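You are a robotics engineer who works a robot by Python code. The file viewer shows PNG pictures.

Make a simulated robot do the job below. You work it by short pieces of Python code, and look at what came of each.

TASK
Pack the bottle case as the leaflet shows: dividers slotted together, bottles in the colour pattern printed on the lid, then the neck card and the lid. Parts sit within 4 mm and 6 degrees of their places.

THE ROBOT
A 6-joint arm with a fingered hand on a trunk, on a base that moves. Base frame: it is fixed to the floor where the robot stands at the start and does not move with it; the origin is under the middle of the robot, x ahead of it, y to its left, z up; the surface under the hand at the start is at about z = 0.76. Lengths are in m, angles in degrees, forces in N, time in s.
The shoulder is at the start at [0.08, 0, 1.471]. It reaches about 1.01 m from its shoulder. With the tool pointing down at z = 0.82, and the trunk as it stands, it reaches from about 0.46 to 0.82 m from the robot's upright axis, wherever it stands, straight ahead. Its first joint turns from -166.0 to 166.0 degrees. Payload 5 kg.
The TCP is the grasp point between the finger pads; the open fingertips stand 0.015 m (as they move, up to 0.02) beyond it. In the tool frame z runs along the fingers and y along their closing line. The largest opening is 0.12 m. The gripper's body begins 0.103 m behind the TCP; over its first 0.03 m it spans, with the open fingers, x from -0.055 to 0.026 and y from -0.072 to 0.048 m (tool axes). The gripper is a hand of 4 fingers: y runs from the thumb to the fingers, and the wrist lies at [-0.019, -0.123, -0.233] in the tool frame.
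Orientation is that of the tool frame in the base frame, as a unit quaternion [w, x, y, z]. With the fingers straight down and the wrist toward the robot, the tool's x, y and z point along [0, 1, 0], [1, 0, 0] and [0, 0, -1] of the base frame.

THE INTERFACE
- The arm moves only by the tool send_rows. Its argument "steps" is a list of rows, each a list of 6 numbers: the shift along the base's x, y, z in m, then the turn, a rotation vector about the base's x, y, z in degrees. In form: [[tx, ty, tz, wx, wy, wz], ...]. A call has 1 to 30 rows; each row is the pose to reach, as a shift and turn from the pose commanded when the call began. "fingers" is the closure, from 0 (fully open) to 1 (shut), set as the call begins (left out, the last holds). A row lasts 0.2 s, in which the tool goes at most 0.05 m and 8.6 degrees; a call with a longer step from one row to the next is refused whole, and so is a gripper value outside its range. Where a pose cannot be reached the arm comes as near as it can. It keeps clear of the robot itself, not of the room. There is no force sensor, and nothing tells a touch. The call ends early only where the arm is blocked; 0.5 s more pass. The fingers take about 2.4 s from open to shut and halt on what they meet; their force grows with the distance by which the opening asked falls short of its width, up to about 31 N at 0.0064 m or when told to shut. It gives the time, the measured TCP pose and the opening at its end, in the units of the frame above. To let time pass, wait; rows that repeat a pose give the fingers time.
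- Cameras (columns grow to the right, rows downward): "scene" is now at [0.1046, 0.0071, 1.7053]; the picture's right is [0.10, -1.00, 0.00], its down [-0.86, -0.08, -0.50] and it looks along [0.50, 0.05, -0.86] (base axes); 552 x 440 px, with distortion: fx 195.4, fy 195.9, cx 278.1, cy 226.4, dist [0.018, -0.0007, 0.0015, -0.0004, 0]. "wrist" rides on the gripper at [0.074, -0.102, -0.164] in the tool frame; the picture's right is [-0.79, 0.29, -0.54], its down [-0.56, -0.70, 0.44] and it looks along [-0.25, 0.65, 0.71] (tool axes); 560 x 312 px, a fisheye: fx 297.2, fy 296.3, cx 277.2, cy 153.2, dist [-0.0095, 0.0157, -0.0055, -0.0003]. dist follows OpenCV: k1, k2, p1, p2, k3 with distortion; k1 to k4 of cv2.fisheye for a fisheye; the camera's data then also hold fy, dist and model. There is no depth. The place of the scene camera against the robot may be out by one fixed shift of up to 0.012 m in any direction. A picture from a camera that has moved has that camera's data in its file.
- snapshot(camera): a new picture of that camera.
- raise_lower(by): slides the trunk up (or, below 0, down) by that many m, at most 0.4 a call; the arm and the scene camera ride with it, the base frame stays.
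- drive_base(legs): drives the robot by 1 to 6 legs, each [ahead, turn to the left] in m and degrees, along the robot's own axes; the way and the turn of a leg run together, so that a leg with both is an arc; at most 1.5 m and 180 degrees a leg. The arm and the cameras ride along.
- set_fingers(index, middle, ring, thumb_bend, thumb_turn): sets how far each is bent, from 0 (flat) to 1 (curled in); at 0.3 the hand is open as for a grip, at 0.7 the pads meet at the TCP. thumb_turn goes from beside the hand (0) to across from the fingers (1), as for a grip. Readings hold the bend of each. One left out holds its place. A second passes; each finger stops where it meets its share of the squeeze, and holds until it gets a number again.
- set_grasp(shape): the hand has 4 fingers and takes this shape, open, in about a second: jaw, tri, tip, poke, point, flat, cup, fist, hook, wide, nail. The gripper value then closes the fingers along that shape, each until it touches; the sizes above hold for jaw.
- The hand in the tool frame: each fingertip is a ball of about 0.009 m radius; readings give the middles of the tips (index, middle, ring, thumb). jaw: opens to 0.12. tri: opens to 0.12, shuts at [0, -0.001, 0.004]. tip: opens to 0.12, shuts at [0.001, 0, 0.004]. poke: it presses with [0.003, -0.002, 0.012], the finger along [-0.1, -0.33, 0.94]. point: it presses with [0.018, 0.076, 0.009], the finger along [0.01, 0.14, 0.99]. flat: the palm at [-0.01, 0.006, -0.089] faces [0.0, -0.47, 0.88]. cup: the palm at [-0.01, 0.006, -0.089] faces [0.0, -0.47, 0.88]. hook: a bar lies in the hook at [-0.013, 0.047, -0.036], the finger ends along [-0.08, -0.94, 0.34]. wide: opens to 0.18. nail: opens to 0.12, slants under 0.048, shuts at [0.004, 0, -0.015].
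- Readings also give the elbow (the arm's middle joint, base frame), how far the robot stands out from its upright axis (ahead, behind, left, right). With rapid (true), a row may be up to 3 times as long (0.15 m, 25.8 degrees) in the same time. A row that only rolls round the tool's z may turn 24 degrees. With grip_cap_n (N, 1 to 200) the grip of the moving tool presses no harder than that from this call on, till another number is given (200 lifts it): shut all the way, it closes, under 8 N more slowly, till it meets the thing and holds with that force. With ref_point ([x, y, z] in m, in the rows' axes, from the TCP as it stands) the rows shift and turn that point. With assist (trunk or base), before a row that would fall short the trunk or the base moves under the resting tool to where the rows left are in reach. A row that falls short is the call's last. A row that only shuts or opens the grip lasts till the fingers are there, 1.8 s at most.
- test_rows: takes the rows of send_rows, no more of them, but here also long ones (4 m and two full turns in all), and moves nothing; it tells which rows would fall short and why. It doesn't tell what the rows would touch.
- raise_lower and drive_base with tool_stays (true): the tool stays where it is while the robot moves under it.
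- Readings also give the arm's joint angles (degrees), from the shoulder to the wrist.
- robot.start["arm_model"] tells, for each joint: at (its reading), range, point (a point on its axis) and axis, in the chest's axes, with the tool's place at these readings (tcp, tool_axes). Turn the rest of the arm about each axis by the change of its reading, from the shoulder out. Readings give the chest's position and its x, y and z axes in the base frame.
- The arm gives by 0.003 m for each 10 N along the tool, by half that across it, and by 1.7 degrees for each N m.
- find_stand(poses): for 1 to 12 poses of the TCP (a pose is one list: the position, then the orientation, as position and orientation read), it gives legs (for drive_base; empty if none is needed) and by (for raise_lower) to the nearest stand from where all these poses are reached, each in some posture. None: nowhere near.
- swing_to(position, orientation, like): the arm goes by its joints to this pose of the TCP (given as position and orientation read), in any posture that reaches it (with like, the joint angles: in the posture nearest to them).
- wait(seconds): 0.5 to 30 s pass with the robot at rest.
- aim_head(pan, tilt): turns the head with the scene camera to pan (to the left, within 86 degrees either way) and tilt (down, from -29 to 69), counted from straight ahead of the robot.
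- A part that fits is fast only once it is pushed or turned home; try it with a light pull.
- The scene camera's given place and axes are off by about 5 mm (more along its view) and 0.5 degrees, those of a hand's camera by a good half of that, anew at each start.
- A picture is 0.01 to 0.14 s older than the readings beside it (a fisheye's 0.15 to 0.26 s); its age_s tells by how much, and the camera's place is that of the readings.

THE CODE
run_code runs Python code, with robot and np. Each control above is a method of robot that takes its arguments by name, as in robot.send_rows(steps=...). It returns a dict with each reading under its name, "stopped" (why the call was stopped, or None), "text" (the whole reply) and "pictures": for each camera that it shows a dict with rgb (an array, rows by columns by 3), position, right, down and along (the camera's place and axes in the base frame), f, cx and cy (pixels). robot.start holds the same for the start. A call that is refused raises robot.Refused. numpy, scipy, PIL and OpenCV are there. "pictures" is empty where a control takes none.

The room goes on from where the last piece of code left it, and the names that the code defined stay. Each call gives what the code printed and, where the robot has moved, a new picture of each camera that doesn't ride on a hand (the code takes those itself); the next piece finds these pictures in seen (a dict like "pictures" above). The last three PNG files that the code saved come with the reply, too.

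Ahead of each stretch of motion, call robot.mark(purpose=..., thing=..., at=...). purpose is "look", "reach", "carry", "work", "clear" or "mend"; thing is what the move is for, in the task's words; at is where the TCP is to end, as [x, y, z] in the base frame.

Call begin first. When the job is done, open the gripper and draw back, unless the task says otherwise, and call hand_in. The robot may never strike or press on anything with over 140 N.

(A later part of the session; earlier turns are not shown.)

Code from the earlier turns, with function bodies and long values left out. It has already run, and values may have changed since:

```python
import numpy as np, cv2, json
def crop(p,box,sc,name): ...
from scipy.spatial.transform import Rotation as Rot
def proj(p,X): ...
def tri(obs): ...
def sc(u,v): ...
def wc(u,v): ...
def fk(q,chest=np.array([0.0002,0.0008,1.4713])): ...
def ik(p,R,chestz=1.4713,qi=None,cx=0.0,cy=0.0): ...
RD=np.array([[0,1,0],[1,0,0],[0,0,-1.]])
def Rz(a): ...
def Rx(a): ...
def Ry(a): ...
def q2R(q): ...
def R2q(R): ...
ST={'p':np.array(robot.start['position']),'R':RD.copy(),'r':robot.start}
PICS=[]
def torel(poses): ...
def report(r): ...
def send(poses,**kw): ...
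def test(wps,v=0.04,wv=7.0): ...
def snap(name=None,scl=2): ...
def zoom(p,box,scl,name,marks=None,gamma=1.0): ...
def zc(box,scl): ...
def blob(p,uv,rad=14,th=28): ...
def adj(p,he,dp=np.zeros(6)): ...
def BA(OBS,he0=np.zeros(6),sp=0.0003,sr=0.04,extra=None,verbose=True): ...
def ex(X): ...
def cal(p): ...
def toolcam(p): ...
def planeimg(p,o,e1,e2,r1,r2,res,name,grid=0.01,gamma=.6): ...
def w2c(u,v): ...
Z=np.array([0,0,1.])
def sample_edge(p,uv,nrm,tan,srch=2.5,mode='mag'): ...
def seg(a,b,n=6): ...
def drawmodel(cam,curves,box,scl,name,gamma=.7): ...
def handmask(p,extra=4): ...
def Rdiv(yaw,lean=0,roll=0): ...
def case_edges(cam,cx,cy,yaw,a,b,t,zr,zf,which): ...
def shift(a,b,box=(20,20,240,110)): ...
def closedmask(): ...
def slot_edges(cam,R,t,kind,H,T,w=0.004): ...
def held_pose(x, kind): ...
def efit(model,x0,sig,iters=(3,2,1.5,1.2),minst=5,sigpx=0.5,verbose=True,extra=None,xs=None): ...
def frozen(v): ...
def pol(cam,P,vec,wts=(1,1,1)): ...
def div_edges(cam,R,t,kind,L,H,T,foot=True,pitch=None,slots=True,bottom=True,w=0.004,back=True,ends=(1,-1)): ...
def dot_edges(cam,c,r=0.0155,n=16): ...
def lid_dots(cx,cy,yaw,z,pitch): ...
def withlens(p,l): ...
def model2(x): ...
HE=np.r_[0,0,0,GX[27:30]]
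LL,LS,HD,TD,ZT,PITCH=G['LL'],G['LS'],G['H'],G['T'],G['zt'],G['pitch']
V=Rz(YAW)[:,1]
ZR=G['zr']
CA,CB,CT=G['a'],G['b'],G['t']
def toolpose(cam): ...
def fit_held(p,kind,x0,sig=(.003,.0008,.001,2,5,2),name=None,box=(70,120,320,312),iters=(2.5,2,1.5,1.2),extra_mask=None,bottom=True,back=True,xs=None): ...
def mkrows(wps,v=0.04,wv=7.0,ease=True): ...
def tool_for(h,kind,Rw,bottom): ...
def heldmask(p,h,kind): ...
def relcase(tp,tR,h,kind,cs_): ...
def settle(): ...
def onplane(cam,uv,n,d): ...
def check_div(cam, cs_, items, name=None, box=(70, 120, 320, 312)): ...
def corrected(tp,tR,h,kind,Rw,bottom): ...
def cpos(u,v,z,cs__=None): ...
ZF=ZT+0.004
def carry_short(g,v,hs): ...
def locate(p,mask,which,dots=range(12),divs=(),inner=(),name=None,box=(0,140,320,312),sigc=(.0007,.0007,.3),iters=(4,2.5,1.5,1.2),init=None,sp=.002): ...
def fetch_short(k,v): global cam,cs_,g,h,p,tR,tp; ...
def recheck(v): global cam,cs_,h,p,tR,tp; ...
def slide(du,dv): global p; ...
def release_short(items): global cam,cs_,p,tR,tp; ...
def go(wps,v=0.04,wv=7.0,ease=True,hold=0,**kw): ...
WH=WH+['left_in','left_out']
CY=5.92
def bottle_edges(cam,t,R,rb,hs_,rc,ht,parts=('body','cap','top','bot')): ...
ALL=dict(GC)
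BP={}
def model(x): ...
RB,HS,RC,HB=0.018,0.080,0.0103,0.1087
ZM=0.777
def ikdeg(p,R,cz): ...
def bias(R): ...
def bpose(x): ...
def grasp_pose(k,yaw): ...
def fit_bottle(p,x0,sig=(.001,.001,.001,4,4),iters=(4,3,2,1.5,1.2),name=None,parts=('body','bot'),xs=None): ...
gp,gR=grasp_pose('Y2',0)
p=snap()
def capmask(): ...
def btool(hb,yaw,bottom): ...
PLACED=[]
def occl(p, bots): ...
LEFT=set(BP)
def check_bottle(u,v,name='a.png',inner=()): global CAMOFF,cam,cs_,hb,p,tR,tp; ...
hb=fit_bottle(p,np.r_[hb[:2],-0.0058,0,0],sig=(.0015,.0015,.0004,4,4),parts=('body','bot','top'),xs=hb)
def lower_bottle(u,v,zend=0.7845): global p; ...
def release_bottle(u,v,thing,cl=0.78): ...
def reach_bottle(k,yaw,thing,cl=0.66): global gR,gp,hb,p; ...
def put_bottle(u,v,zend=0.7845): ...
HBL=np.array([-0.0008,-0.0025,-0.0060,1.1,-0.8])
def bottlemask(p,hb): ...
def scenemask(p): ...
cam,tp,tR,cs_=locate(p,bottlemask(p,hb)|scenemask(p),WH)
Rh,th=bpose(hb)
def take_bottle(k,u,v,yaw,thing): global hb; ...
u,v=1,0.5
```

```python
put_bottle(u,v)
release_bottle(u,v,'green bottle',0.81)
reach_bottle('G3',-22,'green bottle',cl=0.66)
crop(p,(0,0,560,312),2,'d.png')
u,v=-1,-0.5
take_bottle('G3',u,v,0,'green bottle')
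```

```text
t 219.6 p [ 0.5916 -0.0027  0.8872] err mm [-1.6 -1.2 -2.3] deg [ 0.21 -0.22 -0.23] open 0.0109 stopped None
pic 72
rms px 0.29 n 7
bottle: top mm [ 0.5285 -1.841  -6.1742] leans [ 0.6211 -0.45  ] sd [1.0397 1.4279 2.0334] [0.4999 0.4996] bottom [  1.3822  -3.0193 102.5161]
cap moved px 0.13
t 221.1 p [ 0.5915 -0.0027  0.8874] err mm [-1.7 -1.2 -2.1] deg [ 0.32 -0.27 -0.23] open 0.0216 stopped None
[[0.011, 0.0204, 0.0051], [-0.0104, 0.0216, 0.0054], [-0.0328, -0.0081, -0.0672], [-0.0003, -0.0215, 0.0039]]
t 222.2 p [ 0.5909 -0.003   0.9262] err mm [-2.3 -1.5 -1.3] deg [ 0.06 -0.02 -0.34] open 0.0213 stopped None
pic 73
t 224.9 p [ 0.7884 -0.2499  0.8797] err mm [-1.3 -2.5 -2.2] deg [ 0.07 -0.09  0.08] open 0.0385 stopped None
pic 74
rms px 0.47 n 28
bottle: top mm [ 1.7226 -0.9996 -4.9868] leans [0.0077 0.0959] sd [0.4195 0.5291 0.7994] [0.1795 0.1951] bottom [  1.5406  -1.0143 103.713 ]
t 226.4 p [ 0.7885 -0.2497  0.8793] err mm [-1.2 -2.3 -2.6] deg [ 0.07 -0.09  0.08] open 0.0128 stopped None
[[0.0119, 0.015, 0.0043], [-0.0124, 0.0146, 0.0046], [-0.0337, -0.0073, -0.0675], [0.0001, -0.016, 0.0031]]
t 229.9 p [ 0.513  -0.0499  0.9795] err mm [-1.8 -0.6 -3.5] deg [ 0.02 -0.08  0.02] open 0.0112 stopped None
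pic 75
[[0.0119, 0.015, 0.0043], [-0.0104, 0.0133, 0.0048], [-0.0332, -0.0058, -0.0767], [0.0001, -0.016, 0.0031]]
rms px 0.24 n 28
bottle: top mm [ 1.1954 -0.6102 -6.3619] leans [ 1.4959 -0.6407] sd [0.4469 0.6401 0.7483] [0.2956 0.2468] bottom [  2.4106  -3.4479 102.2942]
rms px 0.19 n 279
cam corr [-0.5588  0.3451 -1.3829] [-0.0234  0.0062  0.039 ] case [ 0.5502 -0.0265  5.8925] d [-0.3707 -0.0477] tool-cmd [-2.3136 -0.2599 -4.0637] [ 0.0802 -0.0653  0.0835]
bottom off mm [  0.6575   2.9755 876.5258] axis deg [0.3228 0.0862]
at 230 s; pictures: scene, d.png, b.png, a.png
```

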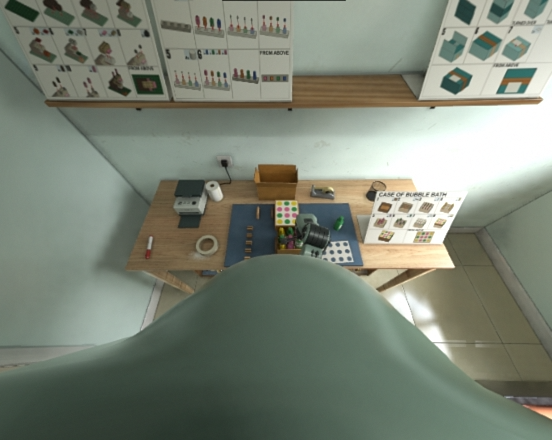

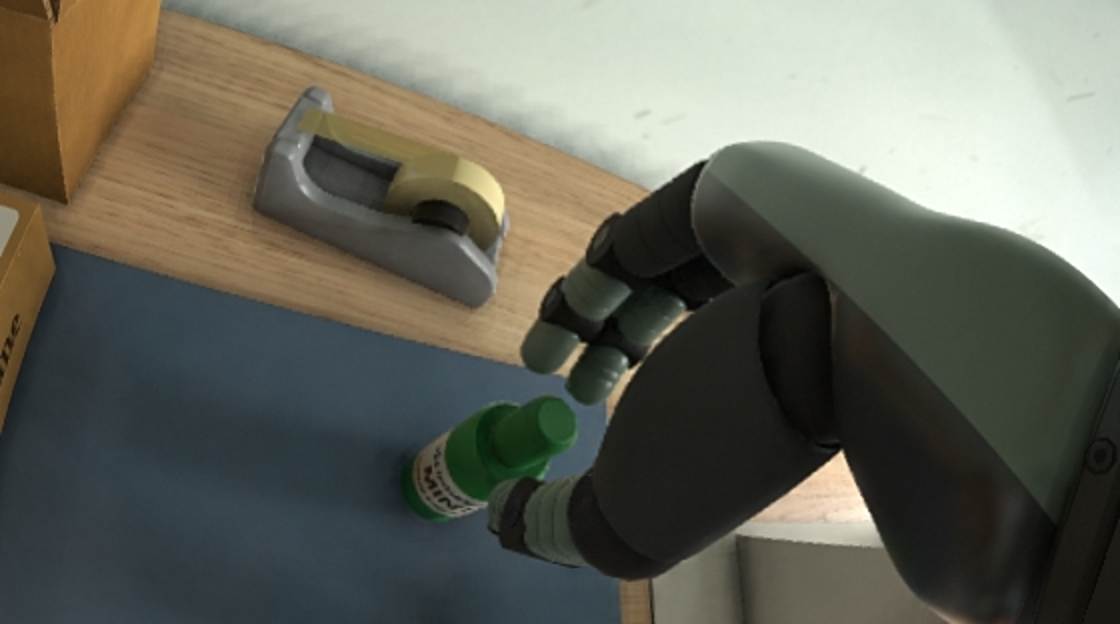

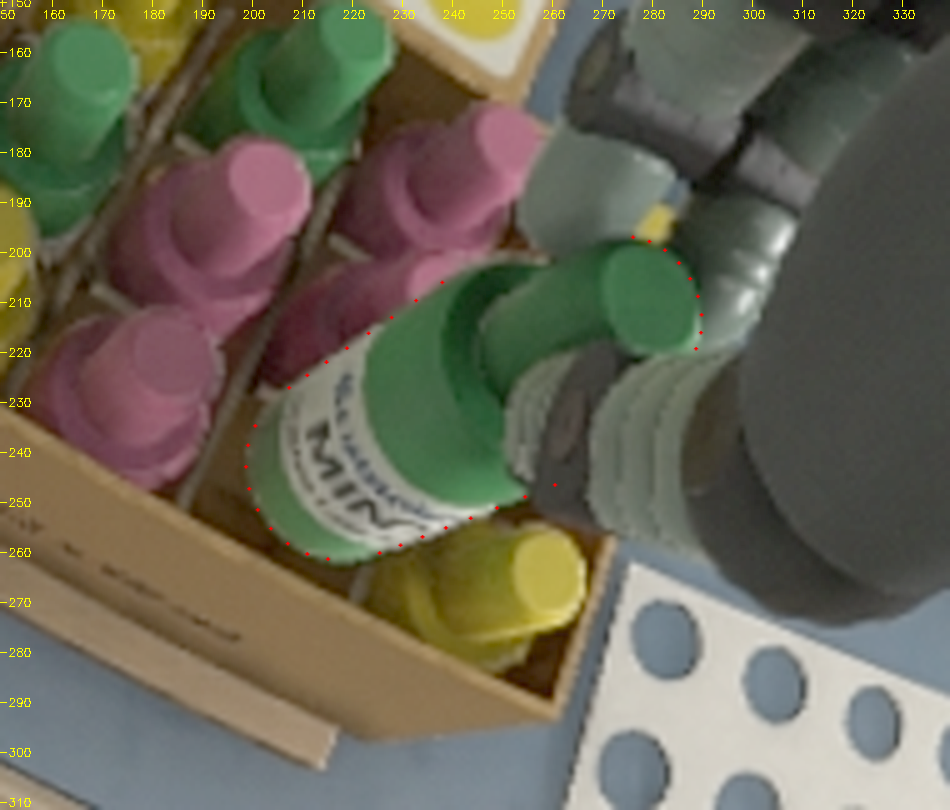

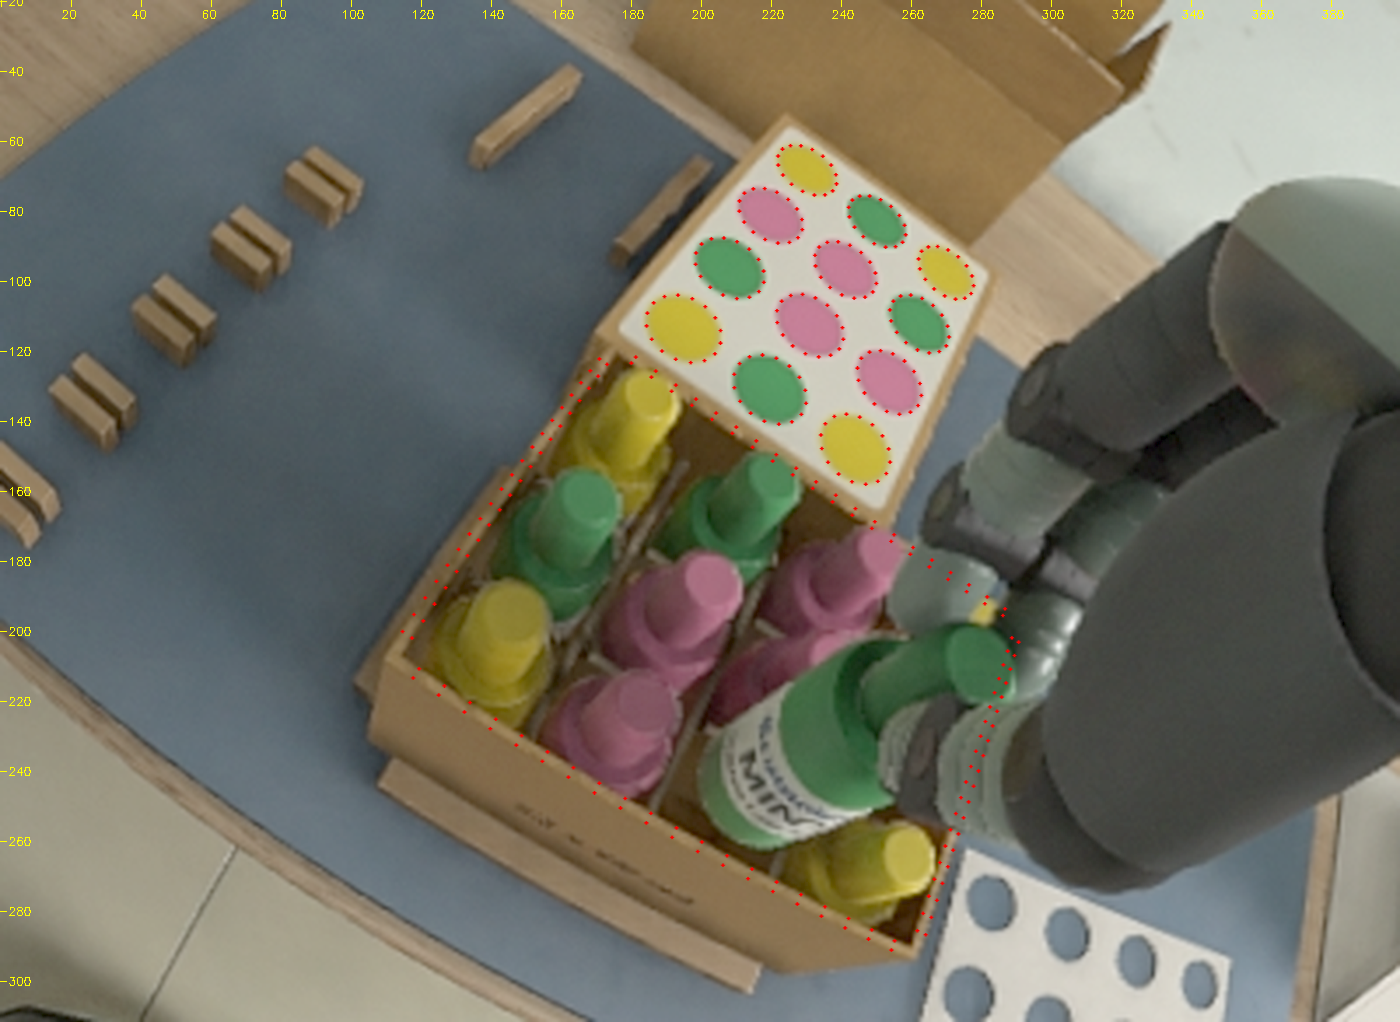

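```python
put_bottle(u,v)
release_bottle(u,v,'green bottle',0.82)
reach_bottle('G4',-40,'green bottle',cl=0.66)
crop(p,(0,0,560,312),2,'d.png')
u,v=0,-1.5
take_bottle('G4',u,v,-55,'green bottle')
```

```text
t 233.5 p [ 0.5125 -0.0524  0.8887] err mm [-1.4  0.2 -2.2] deg [-0.   -0.16  0.02] open 0.0121 stopped None
pic 76
rms px 0.37 n 7
bottle: top mm [ 2.1766  0.1629 -6.4683] leans [ 1.4943 -0.638 ] sd [1.1604 1.5384 2.2029] [0.4996 0.4997] bottom [  3.3866  -2.6717 102.188 ]
cap moved px 1.85
t 234.6 p [ 0.5127 -0.0525  0.8888] err mm [-1.2  0.1 -2.1] deg [-0.   -0.16  0.02] open 0.02 stopped None
[[0.0118, 0.0196, 0.0047], [-0.0109, 0.0188, 0.0049], [-0.0332, -0.0058, -0.0767], [-0.0002, -0.0202, 0.0037]]
t 235.7 p [ 0.5125 -0.0526  0.9279] err mm [-1.4 -0.  -1. ] deg [-0.08 -0.25  0.02] open 0.0212 stopped None
pic 77
t 238.2 p [ 0.6907 -0.267   0.8807] err mm [-0.5 -1.6 -1.2] deg [ 0.15  0.21 -0.13] open 0.039 stopped None
pic 78
rms px 0.34 n 24
bottle: top mm [ 0.5466  0.6671 -5.1378] leans [-0.0361 -0.1024] sd [0.4197 0.5212 0.7628] [0.1801 0.1932] bottom [  0.7409   0.7356 103.562 ]
t 240.1 p [ 0.6903 -0.2666  0.8805] err mm [-0.9 -1.2 -1.4] deg [ 0.05  0.15 -0.13] open 0.0137 stopped None
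[[0.0122, 0.0136, 0.005], [-0.0122, 0.0152, 0.0039], [-0.0338, -0.0084, -0.0722], [0.0009, -0.0167, 0.0032]]
t 243.1 p [ 0.5602 -0.0883  0.9821] err mm [-1.8 -1.2 -0.9] deg [-0.09  0.06 -0.07] open 0.0129 stopped None
pic 79
[[0.0122, 0.0136, 0.005], [-0.0127, 0.0156, 0.0048], [-0.0324, -0.0054, -0.0779], [0.0009, -0.0167, 0.0032]]
rms px 0.43 n 28
bottle: top mm [ 0.5442 -0.585  -5.9433] leans [ 1.7784 -0.343 ] sd [0.4516 0.6079 0.6621] [0.2967 0.2794] bottom [  1.1946  -3.9585 102.7024]
rms px 0.12 n 263
cam corr [-3.5399 -1.8837 -1.0253] [0.0242 0.1063 0.0472] case [ 0.5503 -0.0262  5.9325] d [-0.25   0.303] tool-cmd [-3.5952 -2.267  -2.5177] [0.0276 0.0637 0.0341]
bottom off mm [  0.0106   0.6101 877.6737] axis deg [ 0.8235 -0.3287]
at 244 s; pictures: scene, d.png, b.png, a.png
```

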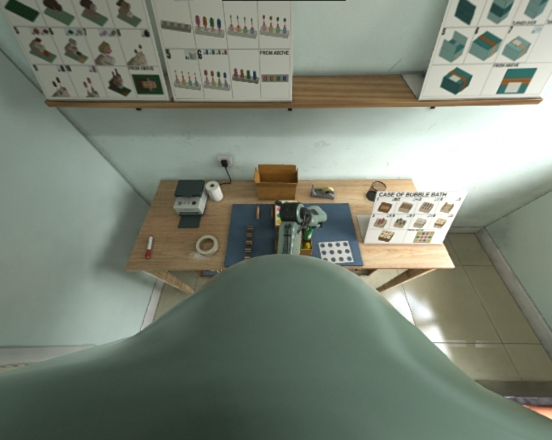

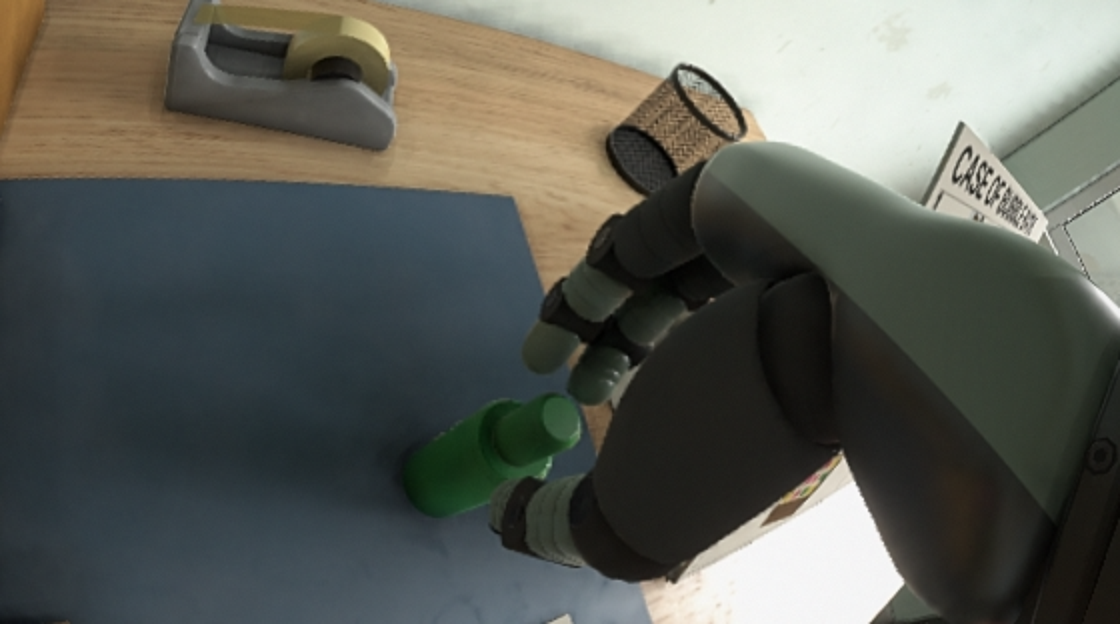

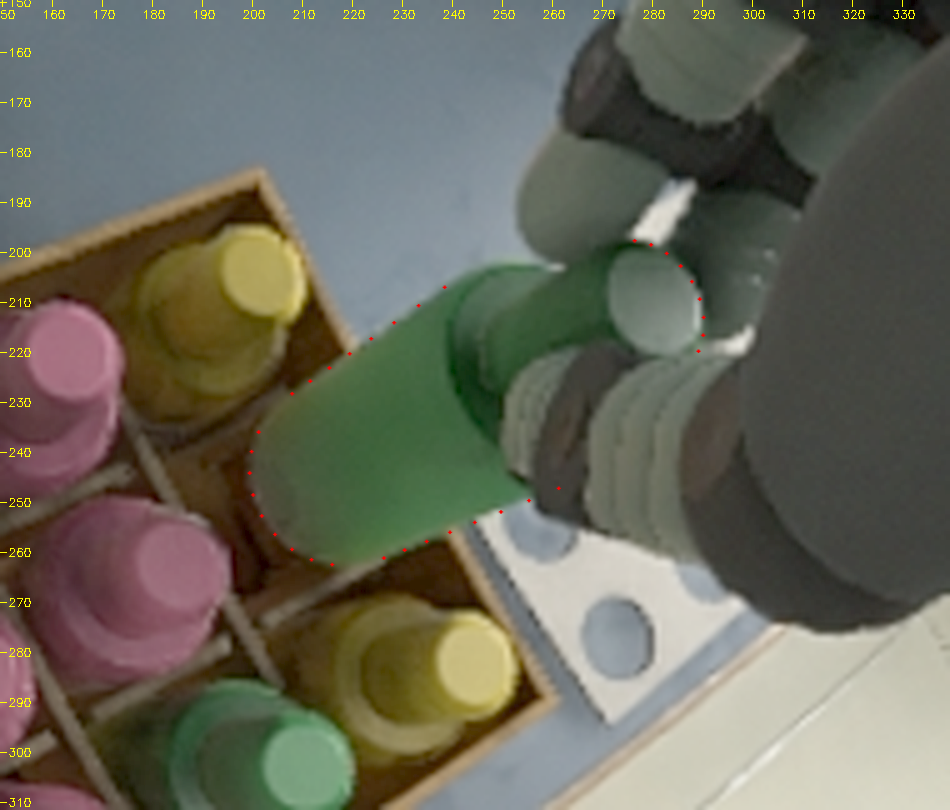

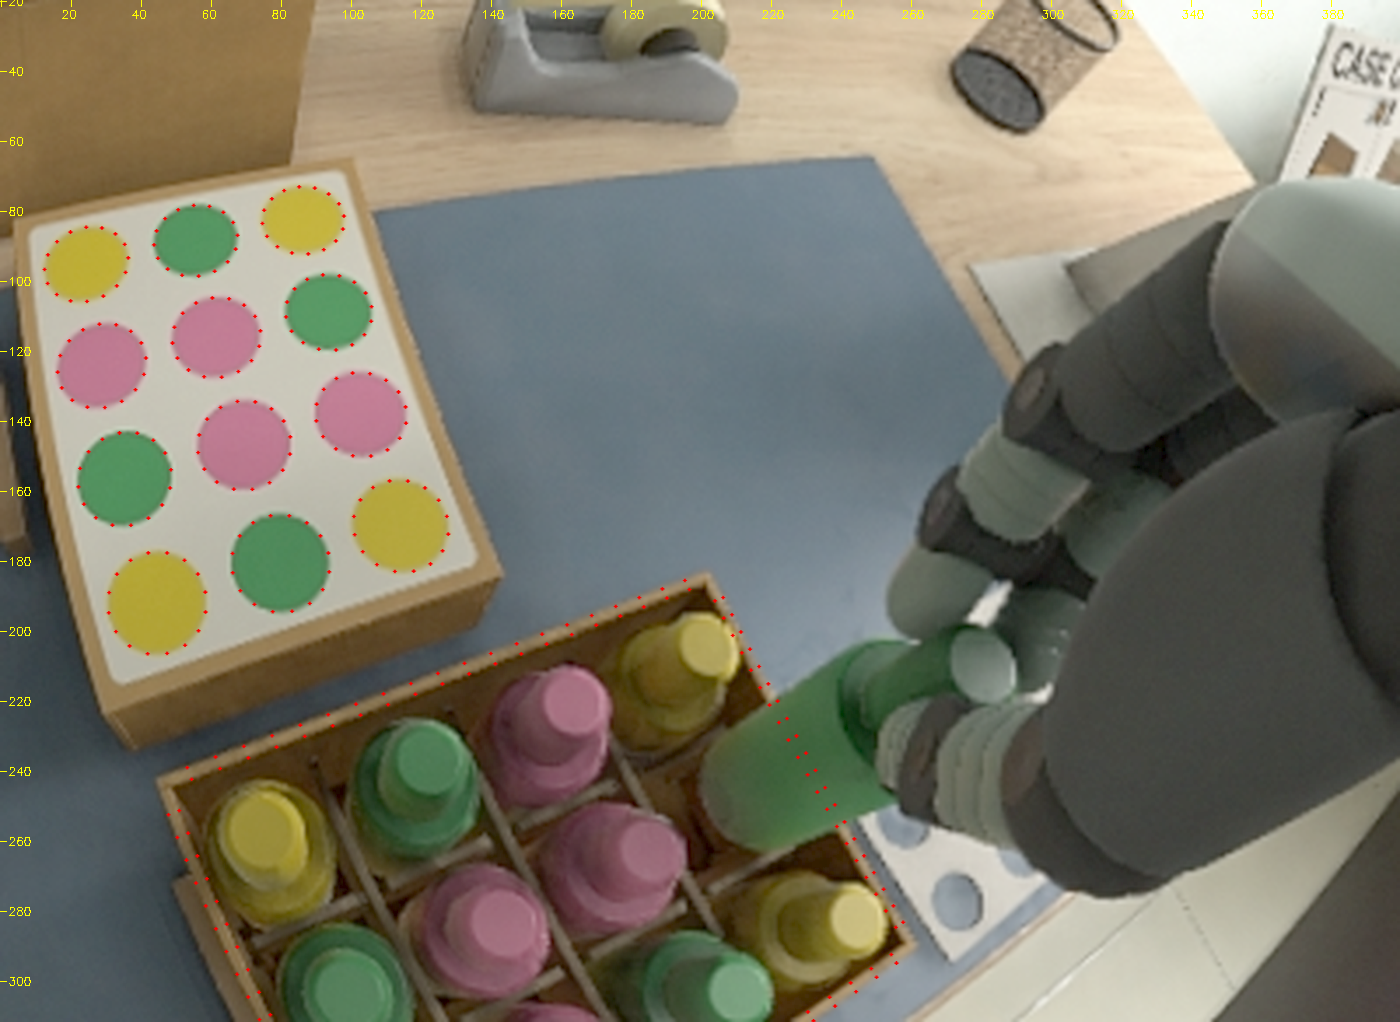

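```python
c79=cam
put_bottle(u,v)
release_bottle(u,v,'green bottle',0.81)
zoom(PICS[46],(0,185,180,312),6,'a.png'); zoom(PICS[47],(225,245,345,312),9,'b.png'); zoom(PICS[20],(205,100,295,200),9,'d.png')
```

```text
t 246.6 p [ 0.5589 -0.0879  0.888 ] err mm [-1.6 -0.6 -1.8] deg [-0.26  0.03  0.04] open 0.0125 stopped None
pic 80
rms px 0.27 n 6
bottle: top mm [ 0.2472 -0.7608 -5.9572] leans [ 1.7783 -0.3355] sd [1.0672 1.4378 2.0338] [0.4996 0.4998] bottom [  0.8834  -4.134  102.6886]
cap moved px 0.51
t 248.1 p [ 0.5587 -0.0879  0.8883] err mm [-1.8 -0.6 -1.5] deg [-0.26  0.03  0.04] open 0.0225 stopped None
[[0.012, 0.02, 0.0045], [-0.0112, 0.02, 0.0059], [-0.0329, -0.0083, -0.069], [-0.0002, -0.0207, 0.0035]]
t 249.1 p [ 0.559  -0.0886  0.927 ] err mm [-1.5 -1.3 -0.8] deg [-0.26  0.03  0.04] open 0.0229 stopped None
pic 81
at 249 s; pictures: scene, a.png, b.png, d.png
```

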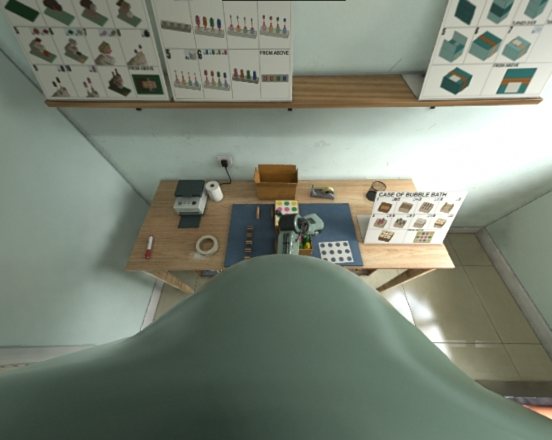

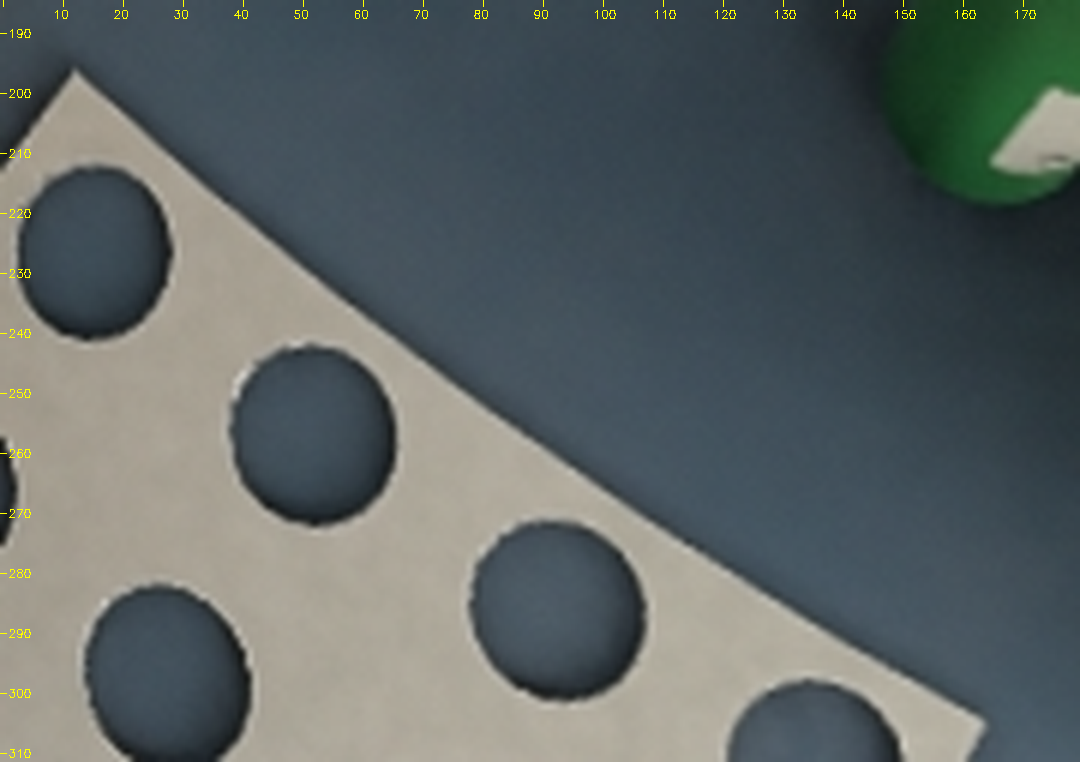

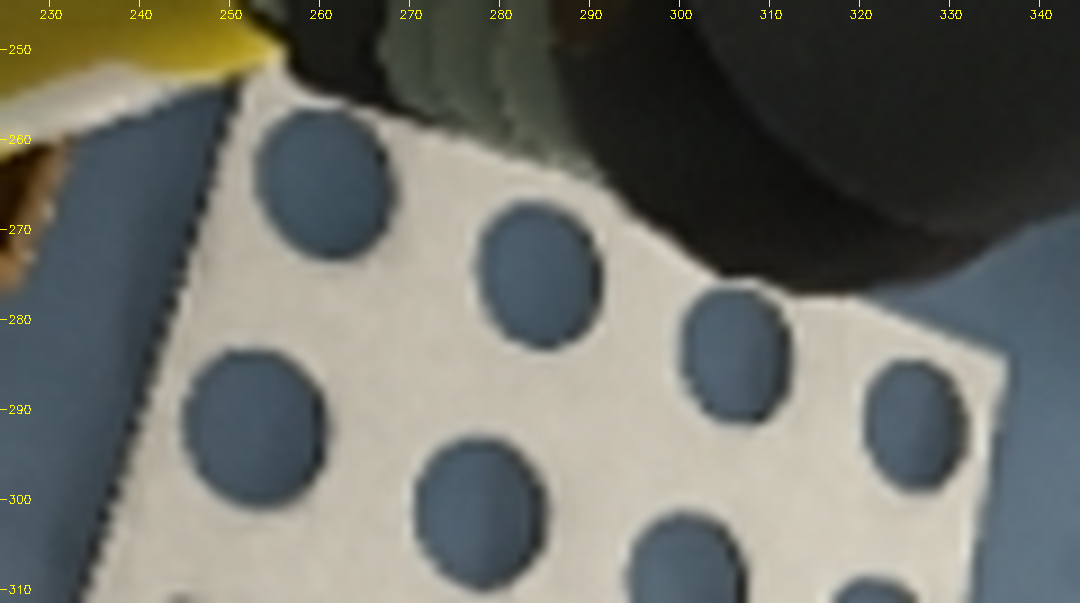

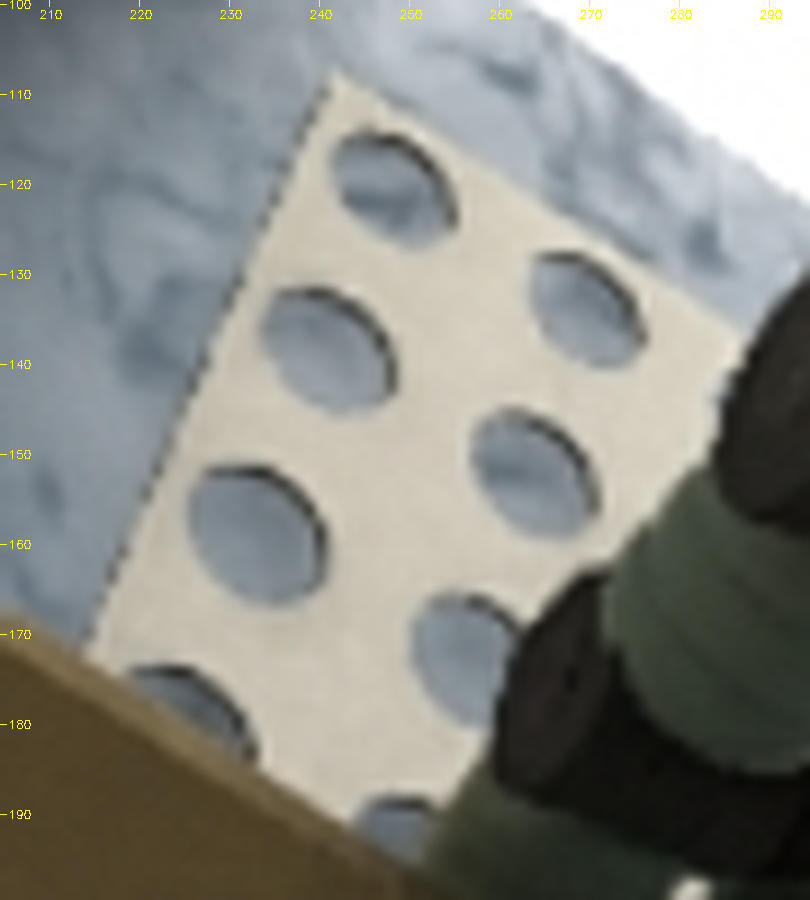

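```python
crop(PICS[81],(0,0,560,312),2,'c.png')
CORR={47:[-2.32,1.22,-1.15,0,.0386,-.0438],75:[-.56,.35,-1.38,-.023,.006,.039],20:[-3.9,-1.4,-.7,-.03,.33,.15],46:[-0.5,0.8,0,0,0,0],63:[-.53,1.42,-.24,0,-.013,.069]}
CC={i:adj(PICS[i],HE,np.r_[np.array(c[:3])/1000,np.radians(c[3:])]) for i,c in CORR.items()}
CC[23]=dict(ALL[23]); CC[28]=dict(ALL[28]); CC[79]=dict(c79)
print(tri([(CC[46],(15.3,226.3)),(CC[47],(260.3,264.7)),(CC[75],(282.7,277.3))]))
print(tri([(CC[47],(326,291.5)),(CC[20],(248,120)),(CC[75],(343,301))]))
def card_holes(c,yaw): return np.array([np.array(c)+Rz(yaw)@np.array([i*PITCH,j*PITCH,0]) for i in (1,0,-1) for j in (1.5,.5,-.5,-1.5)])
def card_edges(cam,R,t,ha,hb_,rh,holes=range(12),sides=(0,1,2,3),th=0.002):
    # R columns: a (short side, 3 holes), b (long side, 4 holes), c up; t: centre of the top face. Only edges whose wall faces away.
    c=frozen(R.T@(cam['position']-t)); E=[]
    for k in holes:
        h_=np.array([(1-k//4)*PITCH,(1.5-k%4)*PITCH,0]); ph=np.arctan2(c[1]-h_[1],c[0]-h_[0]); steep=np.hypot(*(c-h_)[:2])/abs(c[2])
        a=ph+(np.linspace(-1.5,1.5,12) if steep>.25 else np.linspace(-2.9,2.9,18)); P=(h_+np.c_[rh*np.cos(a),rh*np.sin(a),0*a])@R.T+t
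        E.append((cam,P,'mag'))
    for s_ in sides:
        m=.003; p0,p1=[((ha,-hb_+m),(ha,hb_-m)),((-ha,-hb_+m),(-ha,hb_-m)),((-ha+m,hb_),(ha-m,hb_)),((-ha+m,-hb_),(ha-m,-hb_))][s_]
        E.append((cam,seg(p0+(0,),p1+(0,),16)@R.T+t,'mag'))
    return E
def casemask(cam):
    P=np.array([cpos(a*(CA+CT),b*(CB+CT),z) for a in (1,-1) for b in (1,-1) for z in (ZM,ZR)])
    m=np.zeros((312,560),np.uint8); cv2.fillConvexPoly(m,cv2.convexHull(np.round(proj(cam,P)).astype(np.int32)),1); return cv2.dilate(m,np.ones((7,7),np.uint8))
for i in CC:
    CC[i]['mask']=(bottlemask(PICS[i],HBL)|casemask(CC[i])) if i!=46 else np.zeros((312,560),np.uint8)
ids=[46,47,75,63,20,23,28,79]
def model(x):
    E=[]
    for n,i in enumerate(ids):
        E+=card_edges(adj(CC[i],np.zeros(6),np.r_[x[7+3*n:10+3*n],0,0,0]),Rz(x[3]),x[:3],*x[4:7])
    return E
a_=tri([(CC[46],(15.3,226.3)),(CC[47],(260.3,264.7)),(CC[75],(282.7,277.3))])[0]; b_=tri([(CC[47],(326,291.5)),(CC[20],(248,120)),(CC[75],(343,301))])[0]
yw=np.degrees(np.arctan2((a_-b_)[1],(a_-b_)[0]))-90; c0=(a_+b_)/2-Rz(yw)[:,0]*PITCH; print(c0,yw)
x,sd,res=efit(model,list(c0[:2])+[0.780,yw,0.059,0.080,0.0122]+[0]*24,[.003,.003,.003,2,.003,.003,.001]+[.0015]*3+[.0005]*21,iters=(4,2.5,1.5,1.2))
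print(x[:7],sd[:7],x[7:]*1000); CARD=x[:7].copy()
E=model(x)
for n,(i,box) in enumerate([(46,(0,185,180,312)),(47,(225,245,345,312))]):
    es=[e for e in E if e[0]['rgb'] is PICS[i]['rgb']]; drawmodel(es[0][0],[e[1] for e in es],box,6,'ab'[n]+'.png')
```

```text
(array([ 0.5693, -0.1855,  0.7765]), [array([-0.4,  1.7]), array([ 0.3, -0.5]), array([-0.2, -0.5])])
(array([ 0.5882, -0.3108,  0.7781]), [array([0.6, 0.2]), array([-0. ,  0.3]), array([-0.3, -0.2])])
[ 0.5374 -0.2544  0.7773] 8.583022986310553
rms px 0.20 n 523
[ 0.5364 -0.2538  0.7792  9.0278  0.0602  0.0812  0.0126] [0.0002 0.0004 0.0005 0.0576 0.0001 0.0002 0.    ] [-2.4113 -0.3182  1.2855  0.452  -0.0373 -0.1331  0.2965 -0.0297 -0.086   0.4476 -0.1717  0.3871 -0.1033  0.309  -0.2014 -0.4167  0.1548 -0.0917
 -0.2135  0.0066 -0.0038 -0.1449 -0.1801  0.1035]
at 249 s; pictures: c.png, a.png, b.png
```

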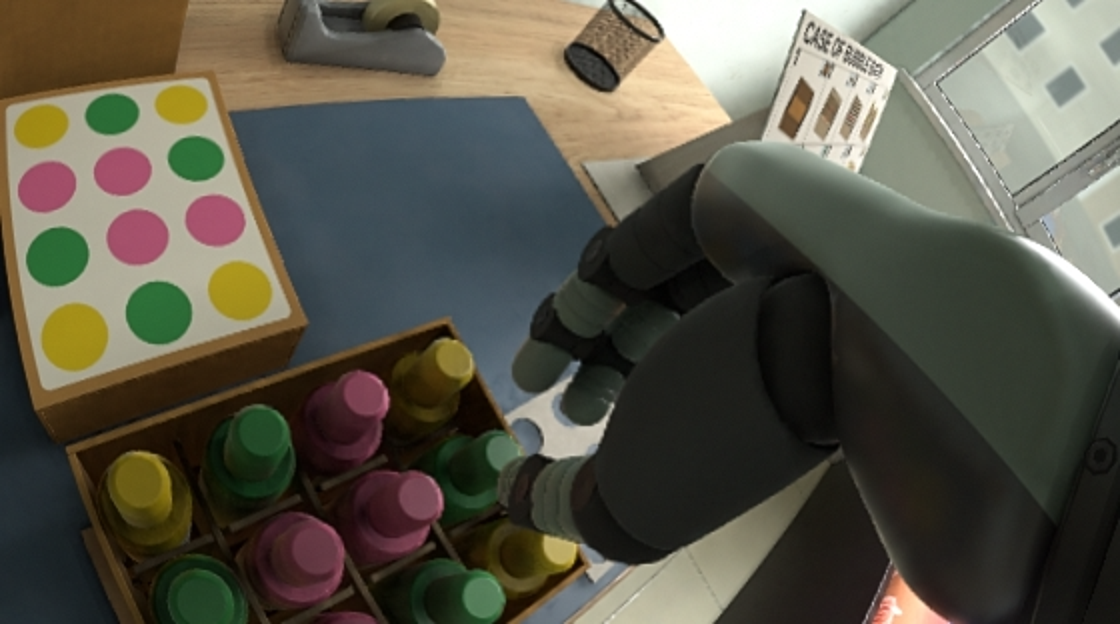

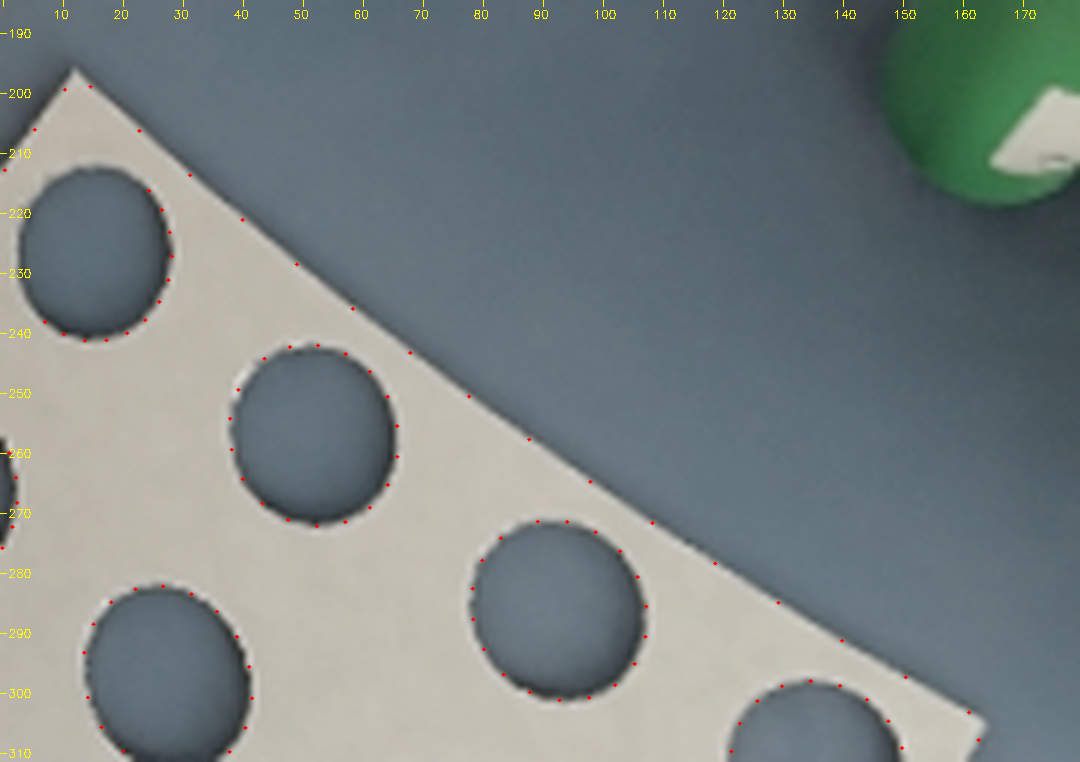

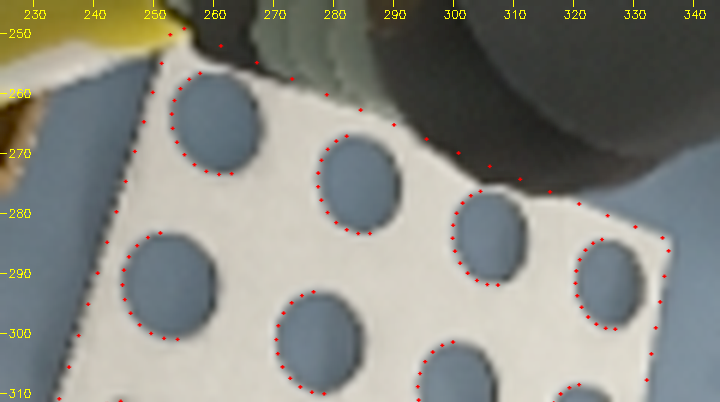

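```python
Kc=CARD[:3].copy(); KY=CARD[3]; KA,KB,KH=CARD[4:7]
RK=Rz(KY-90)@RD
print([ikdeg(Kc*[1,1,0]+Z*z,RK,1.511) for z in (0.772,0.80,0.92)], ikdeg(cpos(0,0,0.89),Rz(CY-90)@RD,1.511))
kp=Kc*[1,1,0]-RK@np.array([0.004+0.0005,-0.0027,0])-bias(RK)*[1,1,0]
robot.mark(purpose='reach',thing='neck card',at=list(kp+Z*0.772))
r=robot.set_grasp(shape='nail'); ST['r']=r; print(r['fingertips'],r['bend'],r['opening'])
r=go([(kp*[1,1,0]+Z*0.92+0.02*V,RK),(kp+Z*0.87,RK),(kp+Z*0.805,RK)],v=0.03,wv=6,fingers=0.775)
r=settle(); print(r['fingertips'],r['bend'],r['opening'])
p=snap('a.png')
zoom(toolcam(p),(200,120,360,300),6,'b.png',gamma=.6,marks=[t+np.array([0.0005,-0.0027,0]) for t in p['tips']])
```

```text
[(array([ 18.,  11.,  66., -37., -64.,  76.]), np.float64(0.0)), (array([ 18.,  10.,  73., -35., -68.,  72.]), np.float64(0.0)), (array([ 18.,   9.,  94., -33., -85.,  61.]), np.float64(0.0))] (array([ -12.,   10.,   88.,  -37., -100.,   90.]), np.float64(0.0))
[[0.0008, 0.0669, 0.0033], [-0.0109, -0.0052, -0.0514], [-0.0331, -0.0085, -0.0647], [0.0009, -0.0692, 0.0035]] [0.31, 0.91, 0.95, 0.33, 0.97] 0.1096
t 252.8 p [ 0.5357 -0.2551  0.8039] err mm [-1.2 -1.6 -1.1] deg [0.   0.   0.03] open 0.0263 stopped None
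[[0.0041, 0.0221, -0.0145], [-0.0122, -0.0043, -0.0551], [-0.0324, -0.0085, -0.0647], [0.0029, -0.0239, -0.0164]] [0.71, 0.93, 0.95, 0.48, 1.0] 0.0268
pic 82
at 253 s; pictures: scene, a.png, b.png
```

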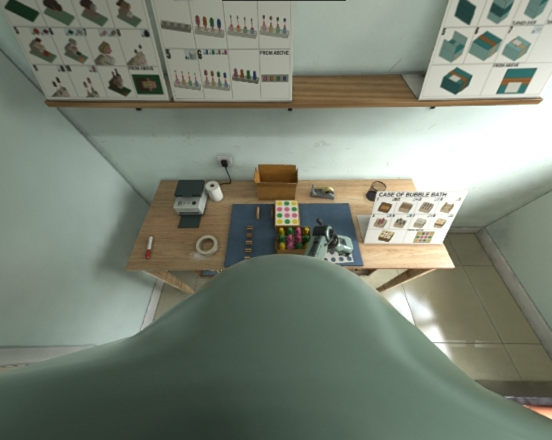

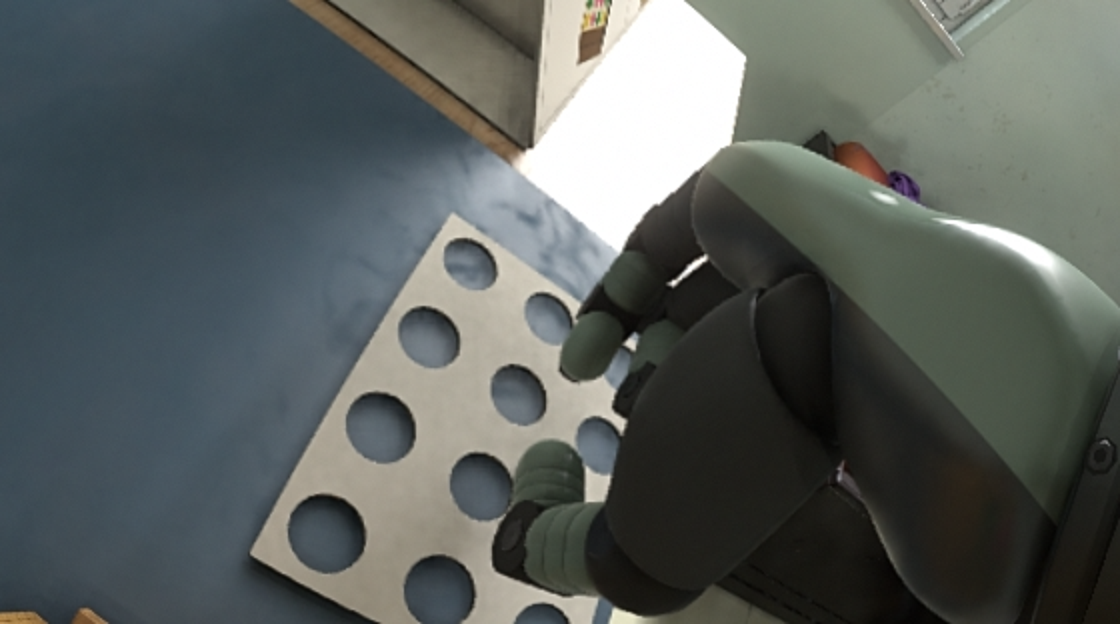

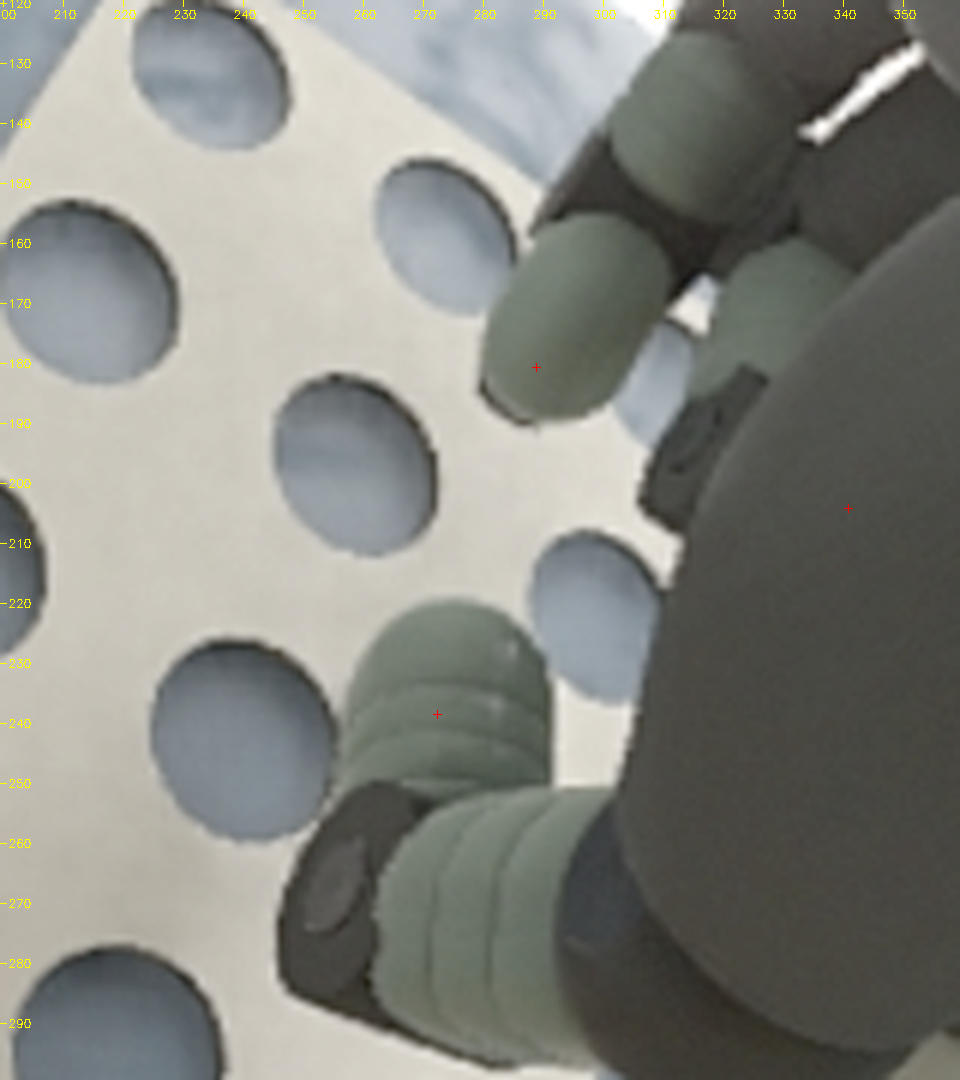

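```python
def nailmask():
    m=np.zeros((312,560),np.uint8)
    cv2.fillPoly(m,[np.array([(274,196),(274,178),(288,152),(308,122),(345,80),(360,68),(560,130),(560,312),(290,312),(243,288),(243,268),(254,246),(254,222),(262,208)])],1)
    return cv2.dilate(m,np.ones((5,5),np.uint8))
def fit_card(p,x0,sig,iters=(4,2.5,1.5,1.2),name=None,mask=None,sides=(0,1,2,3),xs=None):
    # pose of the card in the tool frame: centre of the top face, then turns about tool z, x, y
    cam=toolcam(p); cam['mask']=nailmask() if mask is None else mask
    def model(x):
        R,t=kpose(x); return card_edges(cam,R,t,KA,KB,KH,sides=sides)
    x,sd,res=efit(model,x0,sig,iters=iters,xs=xs)
    print('card in tool mm',x[:3]*1000,'deg',x[3:],'sd',sd[:3]*1000,sd[3:])
    if name: drawmodel(cam,[e[1] for e in model(x)],(110,70,350,312),4,name,gamma=.8)
    return x
def kpose(x): return np.diag([1,-1,-1.])@Rot.from_euler('zxy',x[3:6],degrees=True).as_matrix(),np.array(x[:3])
k0=fit_card(p,[0.0045,-0.0027,0.024,0,0,0],[.003,.003,.003,1,.3,.3],name='a.png')
print('tool z by card',Kc[2]+k0[2],'cmd',ST['p'][2])
```

```text
rms px 0.15 n 125
card in tool mm [ 6.6345 -1.0131 23.8587] deg [ 0.0518 -0.0642 -0.0692] sd [0.0645 0.115  0.2413] [0.0615 0.1469 0.2217]
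tool z by card 0.8030490151488491 cmd 0.805
at 253 s; pictures: a.png
```

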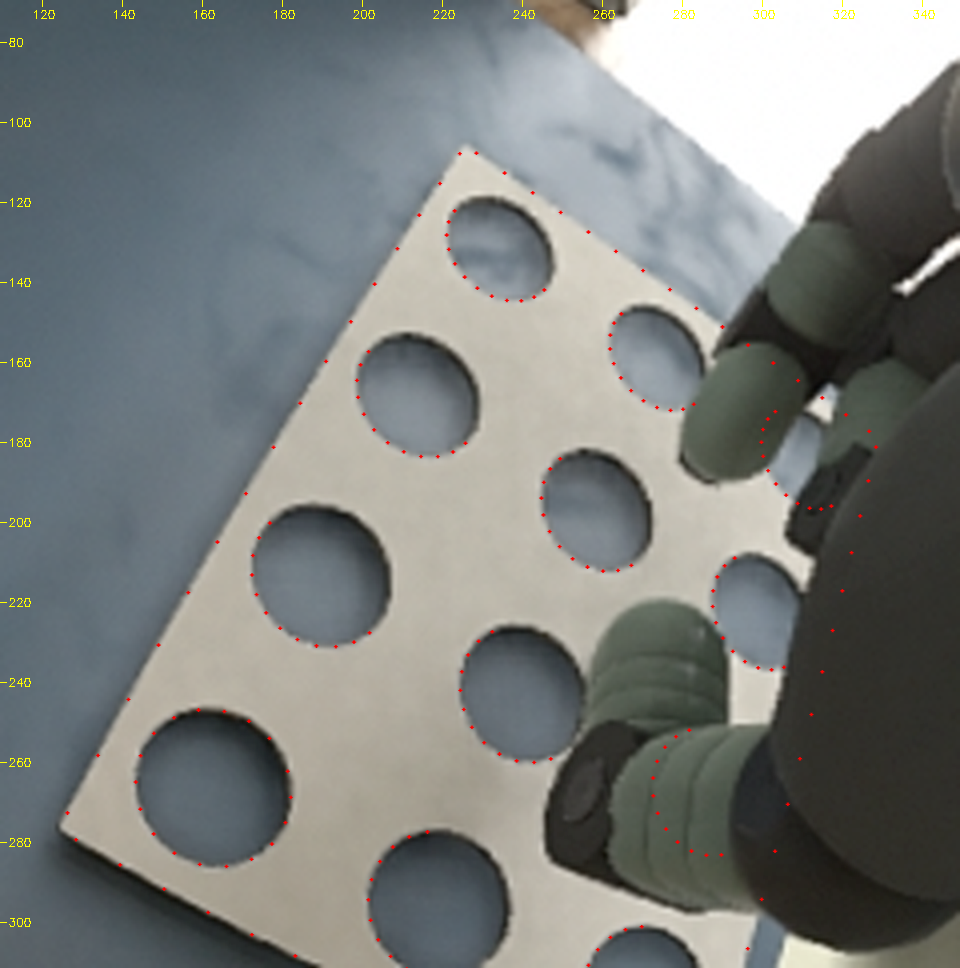

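```python
kp2=ST['p']+RK@np.array([0.0026,0.0026,0])
r=go([(kp2-Z*0.015,RK),(kp2-Z*0.0315,RK)],v=0.01)
r=settle(); print(r['fingertips'],r['bend'],r['opening'])
p=snap()
k1=fit_card(p,[0.004,-0.0036,-0.0076,0,0,0],[.003,.003,.003,1,.3,.3],name='a.png')
zoom(p,(230,140,350,280),8,'b.png',gamma=.6)
```

```text
t 254.7 p [ 0.5375 -0.2578  0.7732] err mm [-2.4 -2.2 -0.3] deg [0.   0.   0.03] open 0.0268 stopped None
[[0.0041, 0.0221, -0.0145], [-0.0122, -0.0043, -0.0551], [-0.0324, -0.0085, -0.0647], [0.0029, -0.0239, -0.0164]] [0.71, 0.93, 0.95, 0.48, 1.0] 0.0268
pic 83
rms px 0.17 n 102
card in tool mm [ 4.7957 -2.955  -6.3038] deg [ 0.016  -0.0728  0.023 ] sd [0.0608 0.1165 0.2297] [0.0601 0.1404 0.2273]
at 255 s; pictures: scene, a.png, b.png
```

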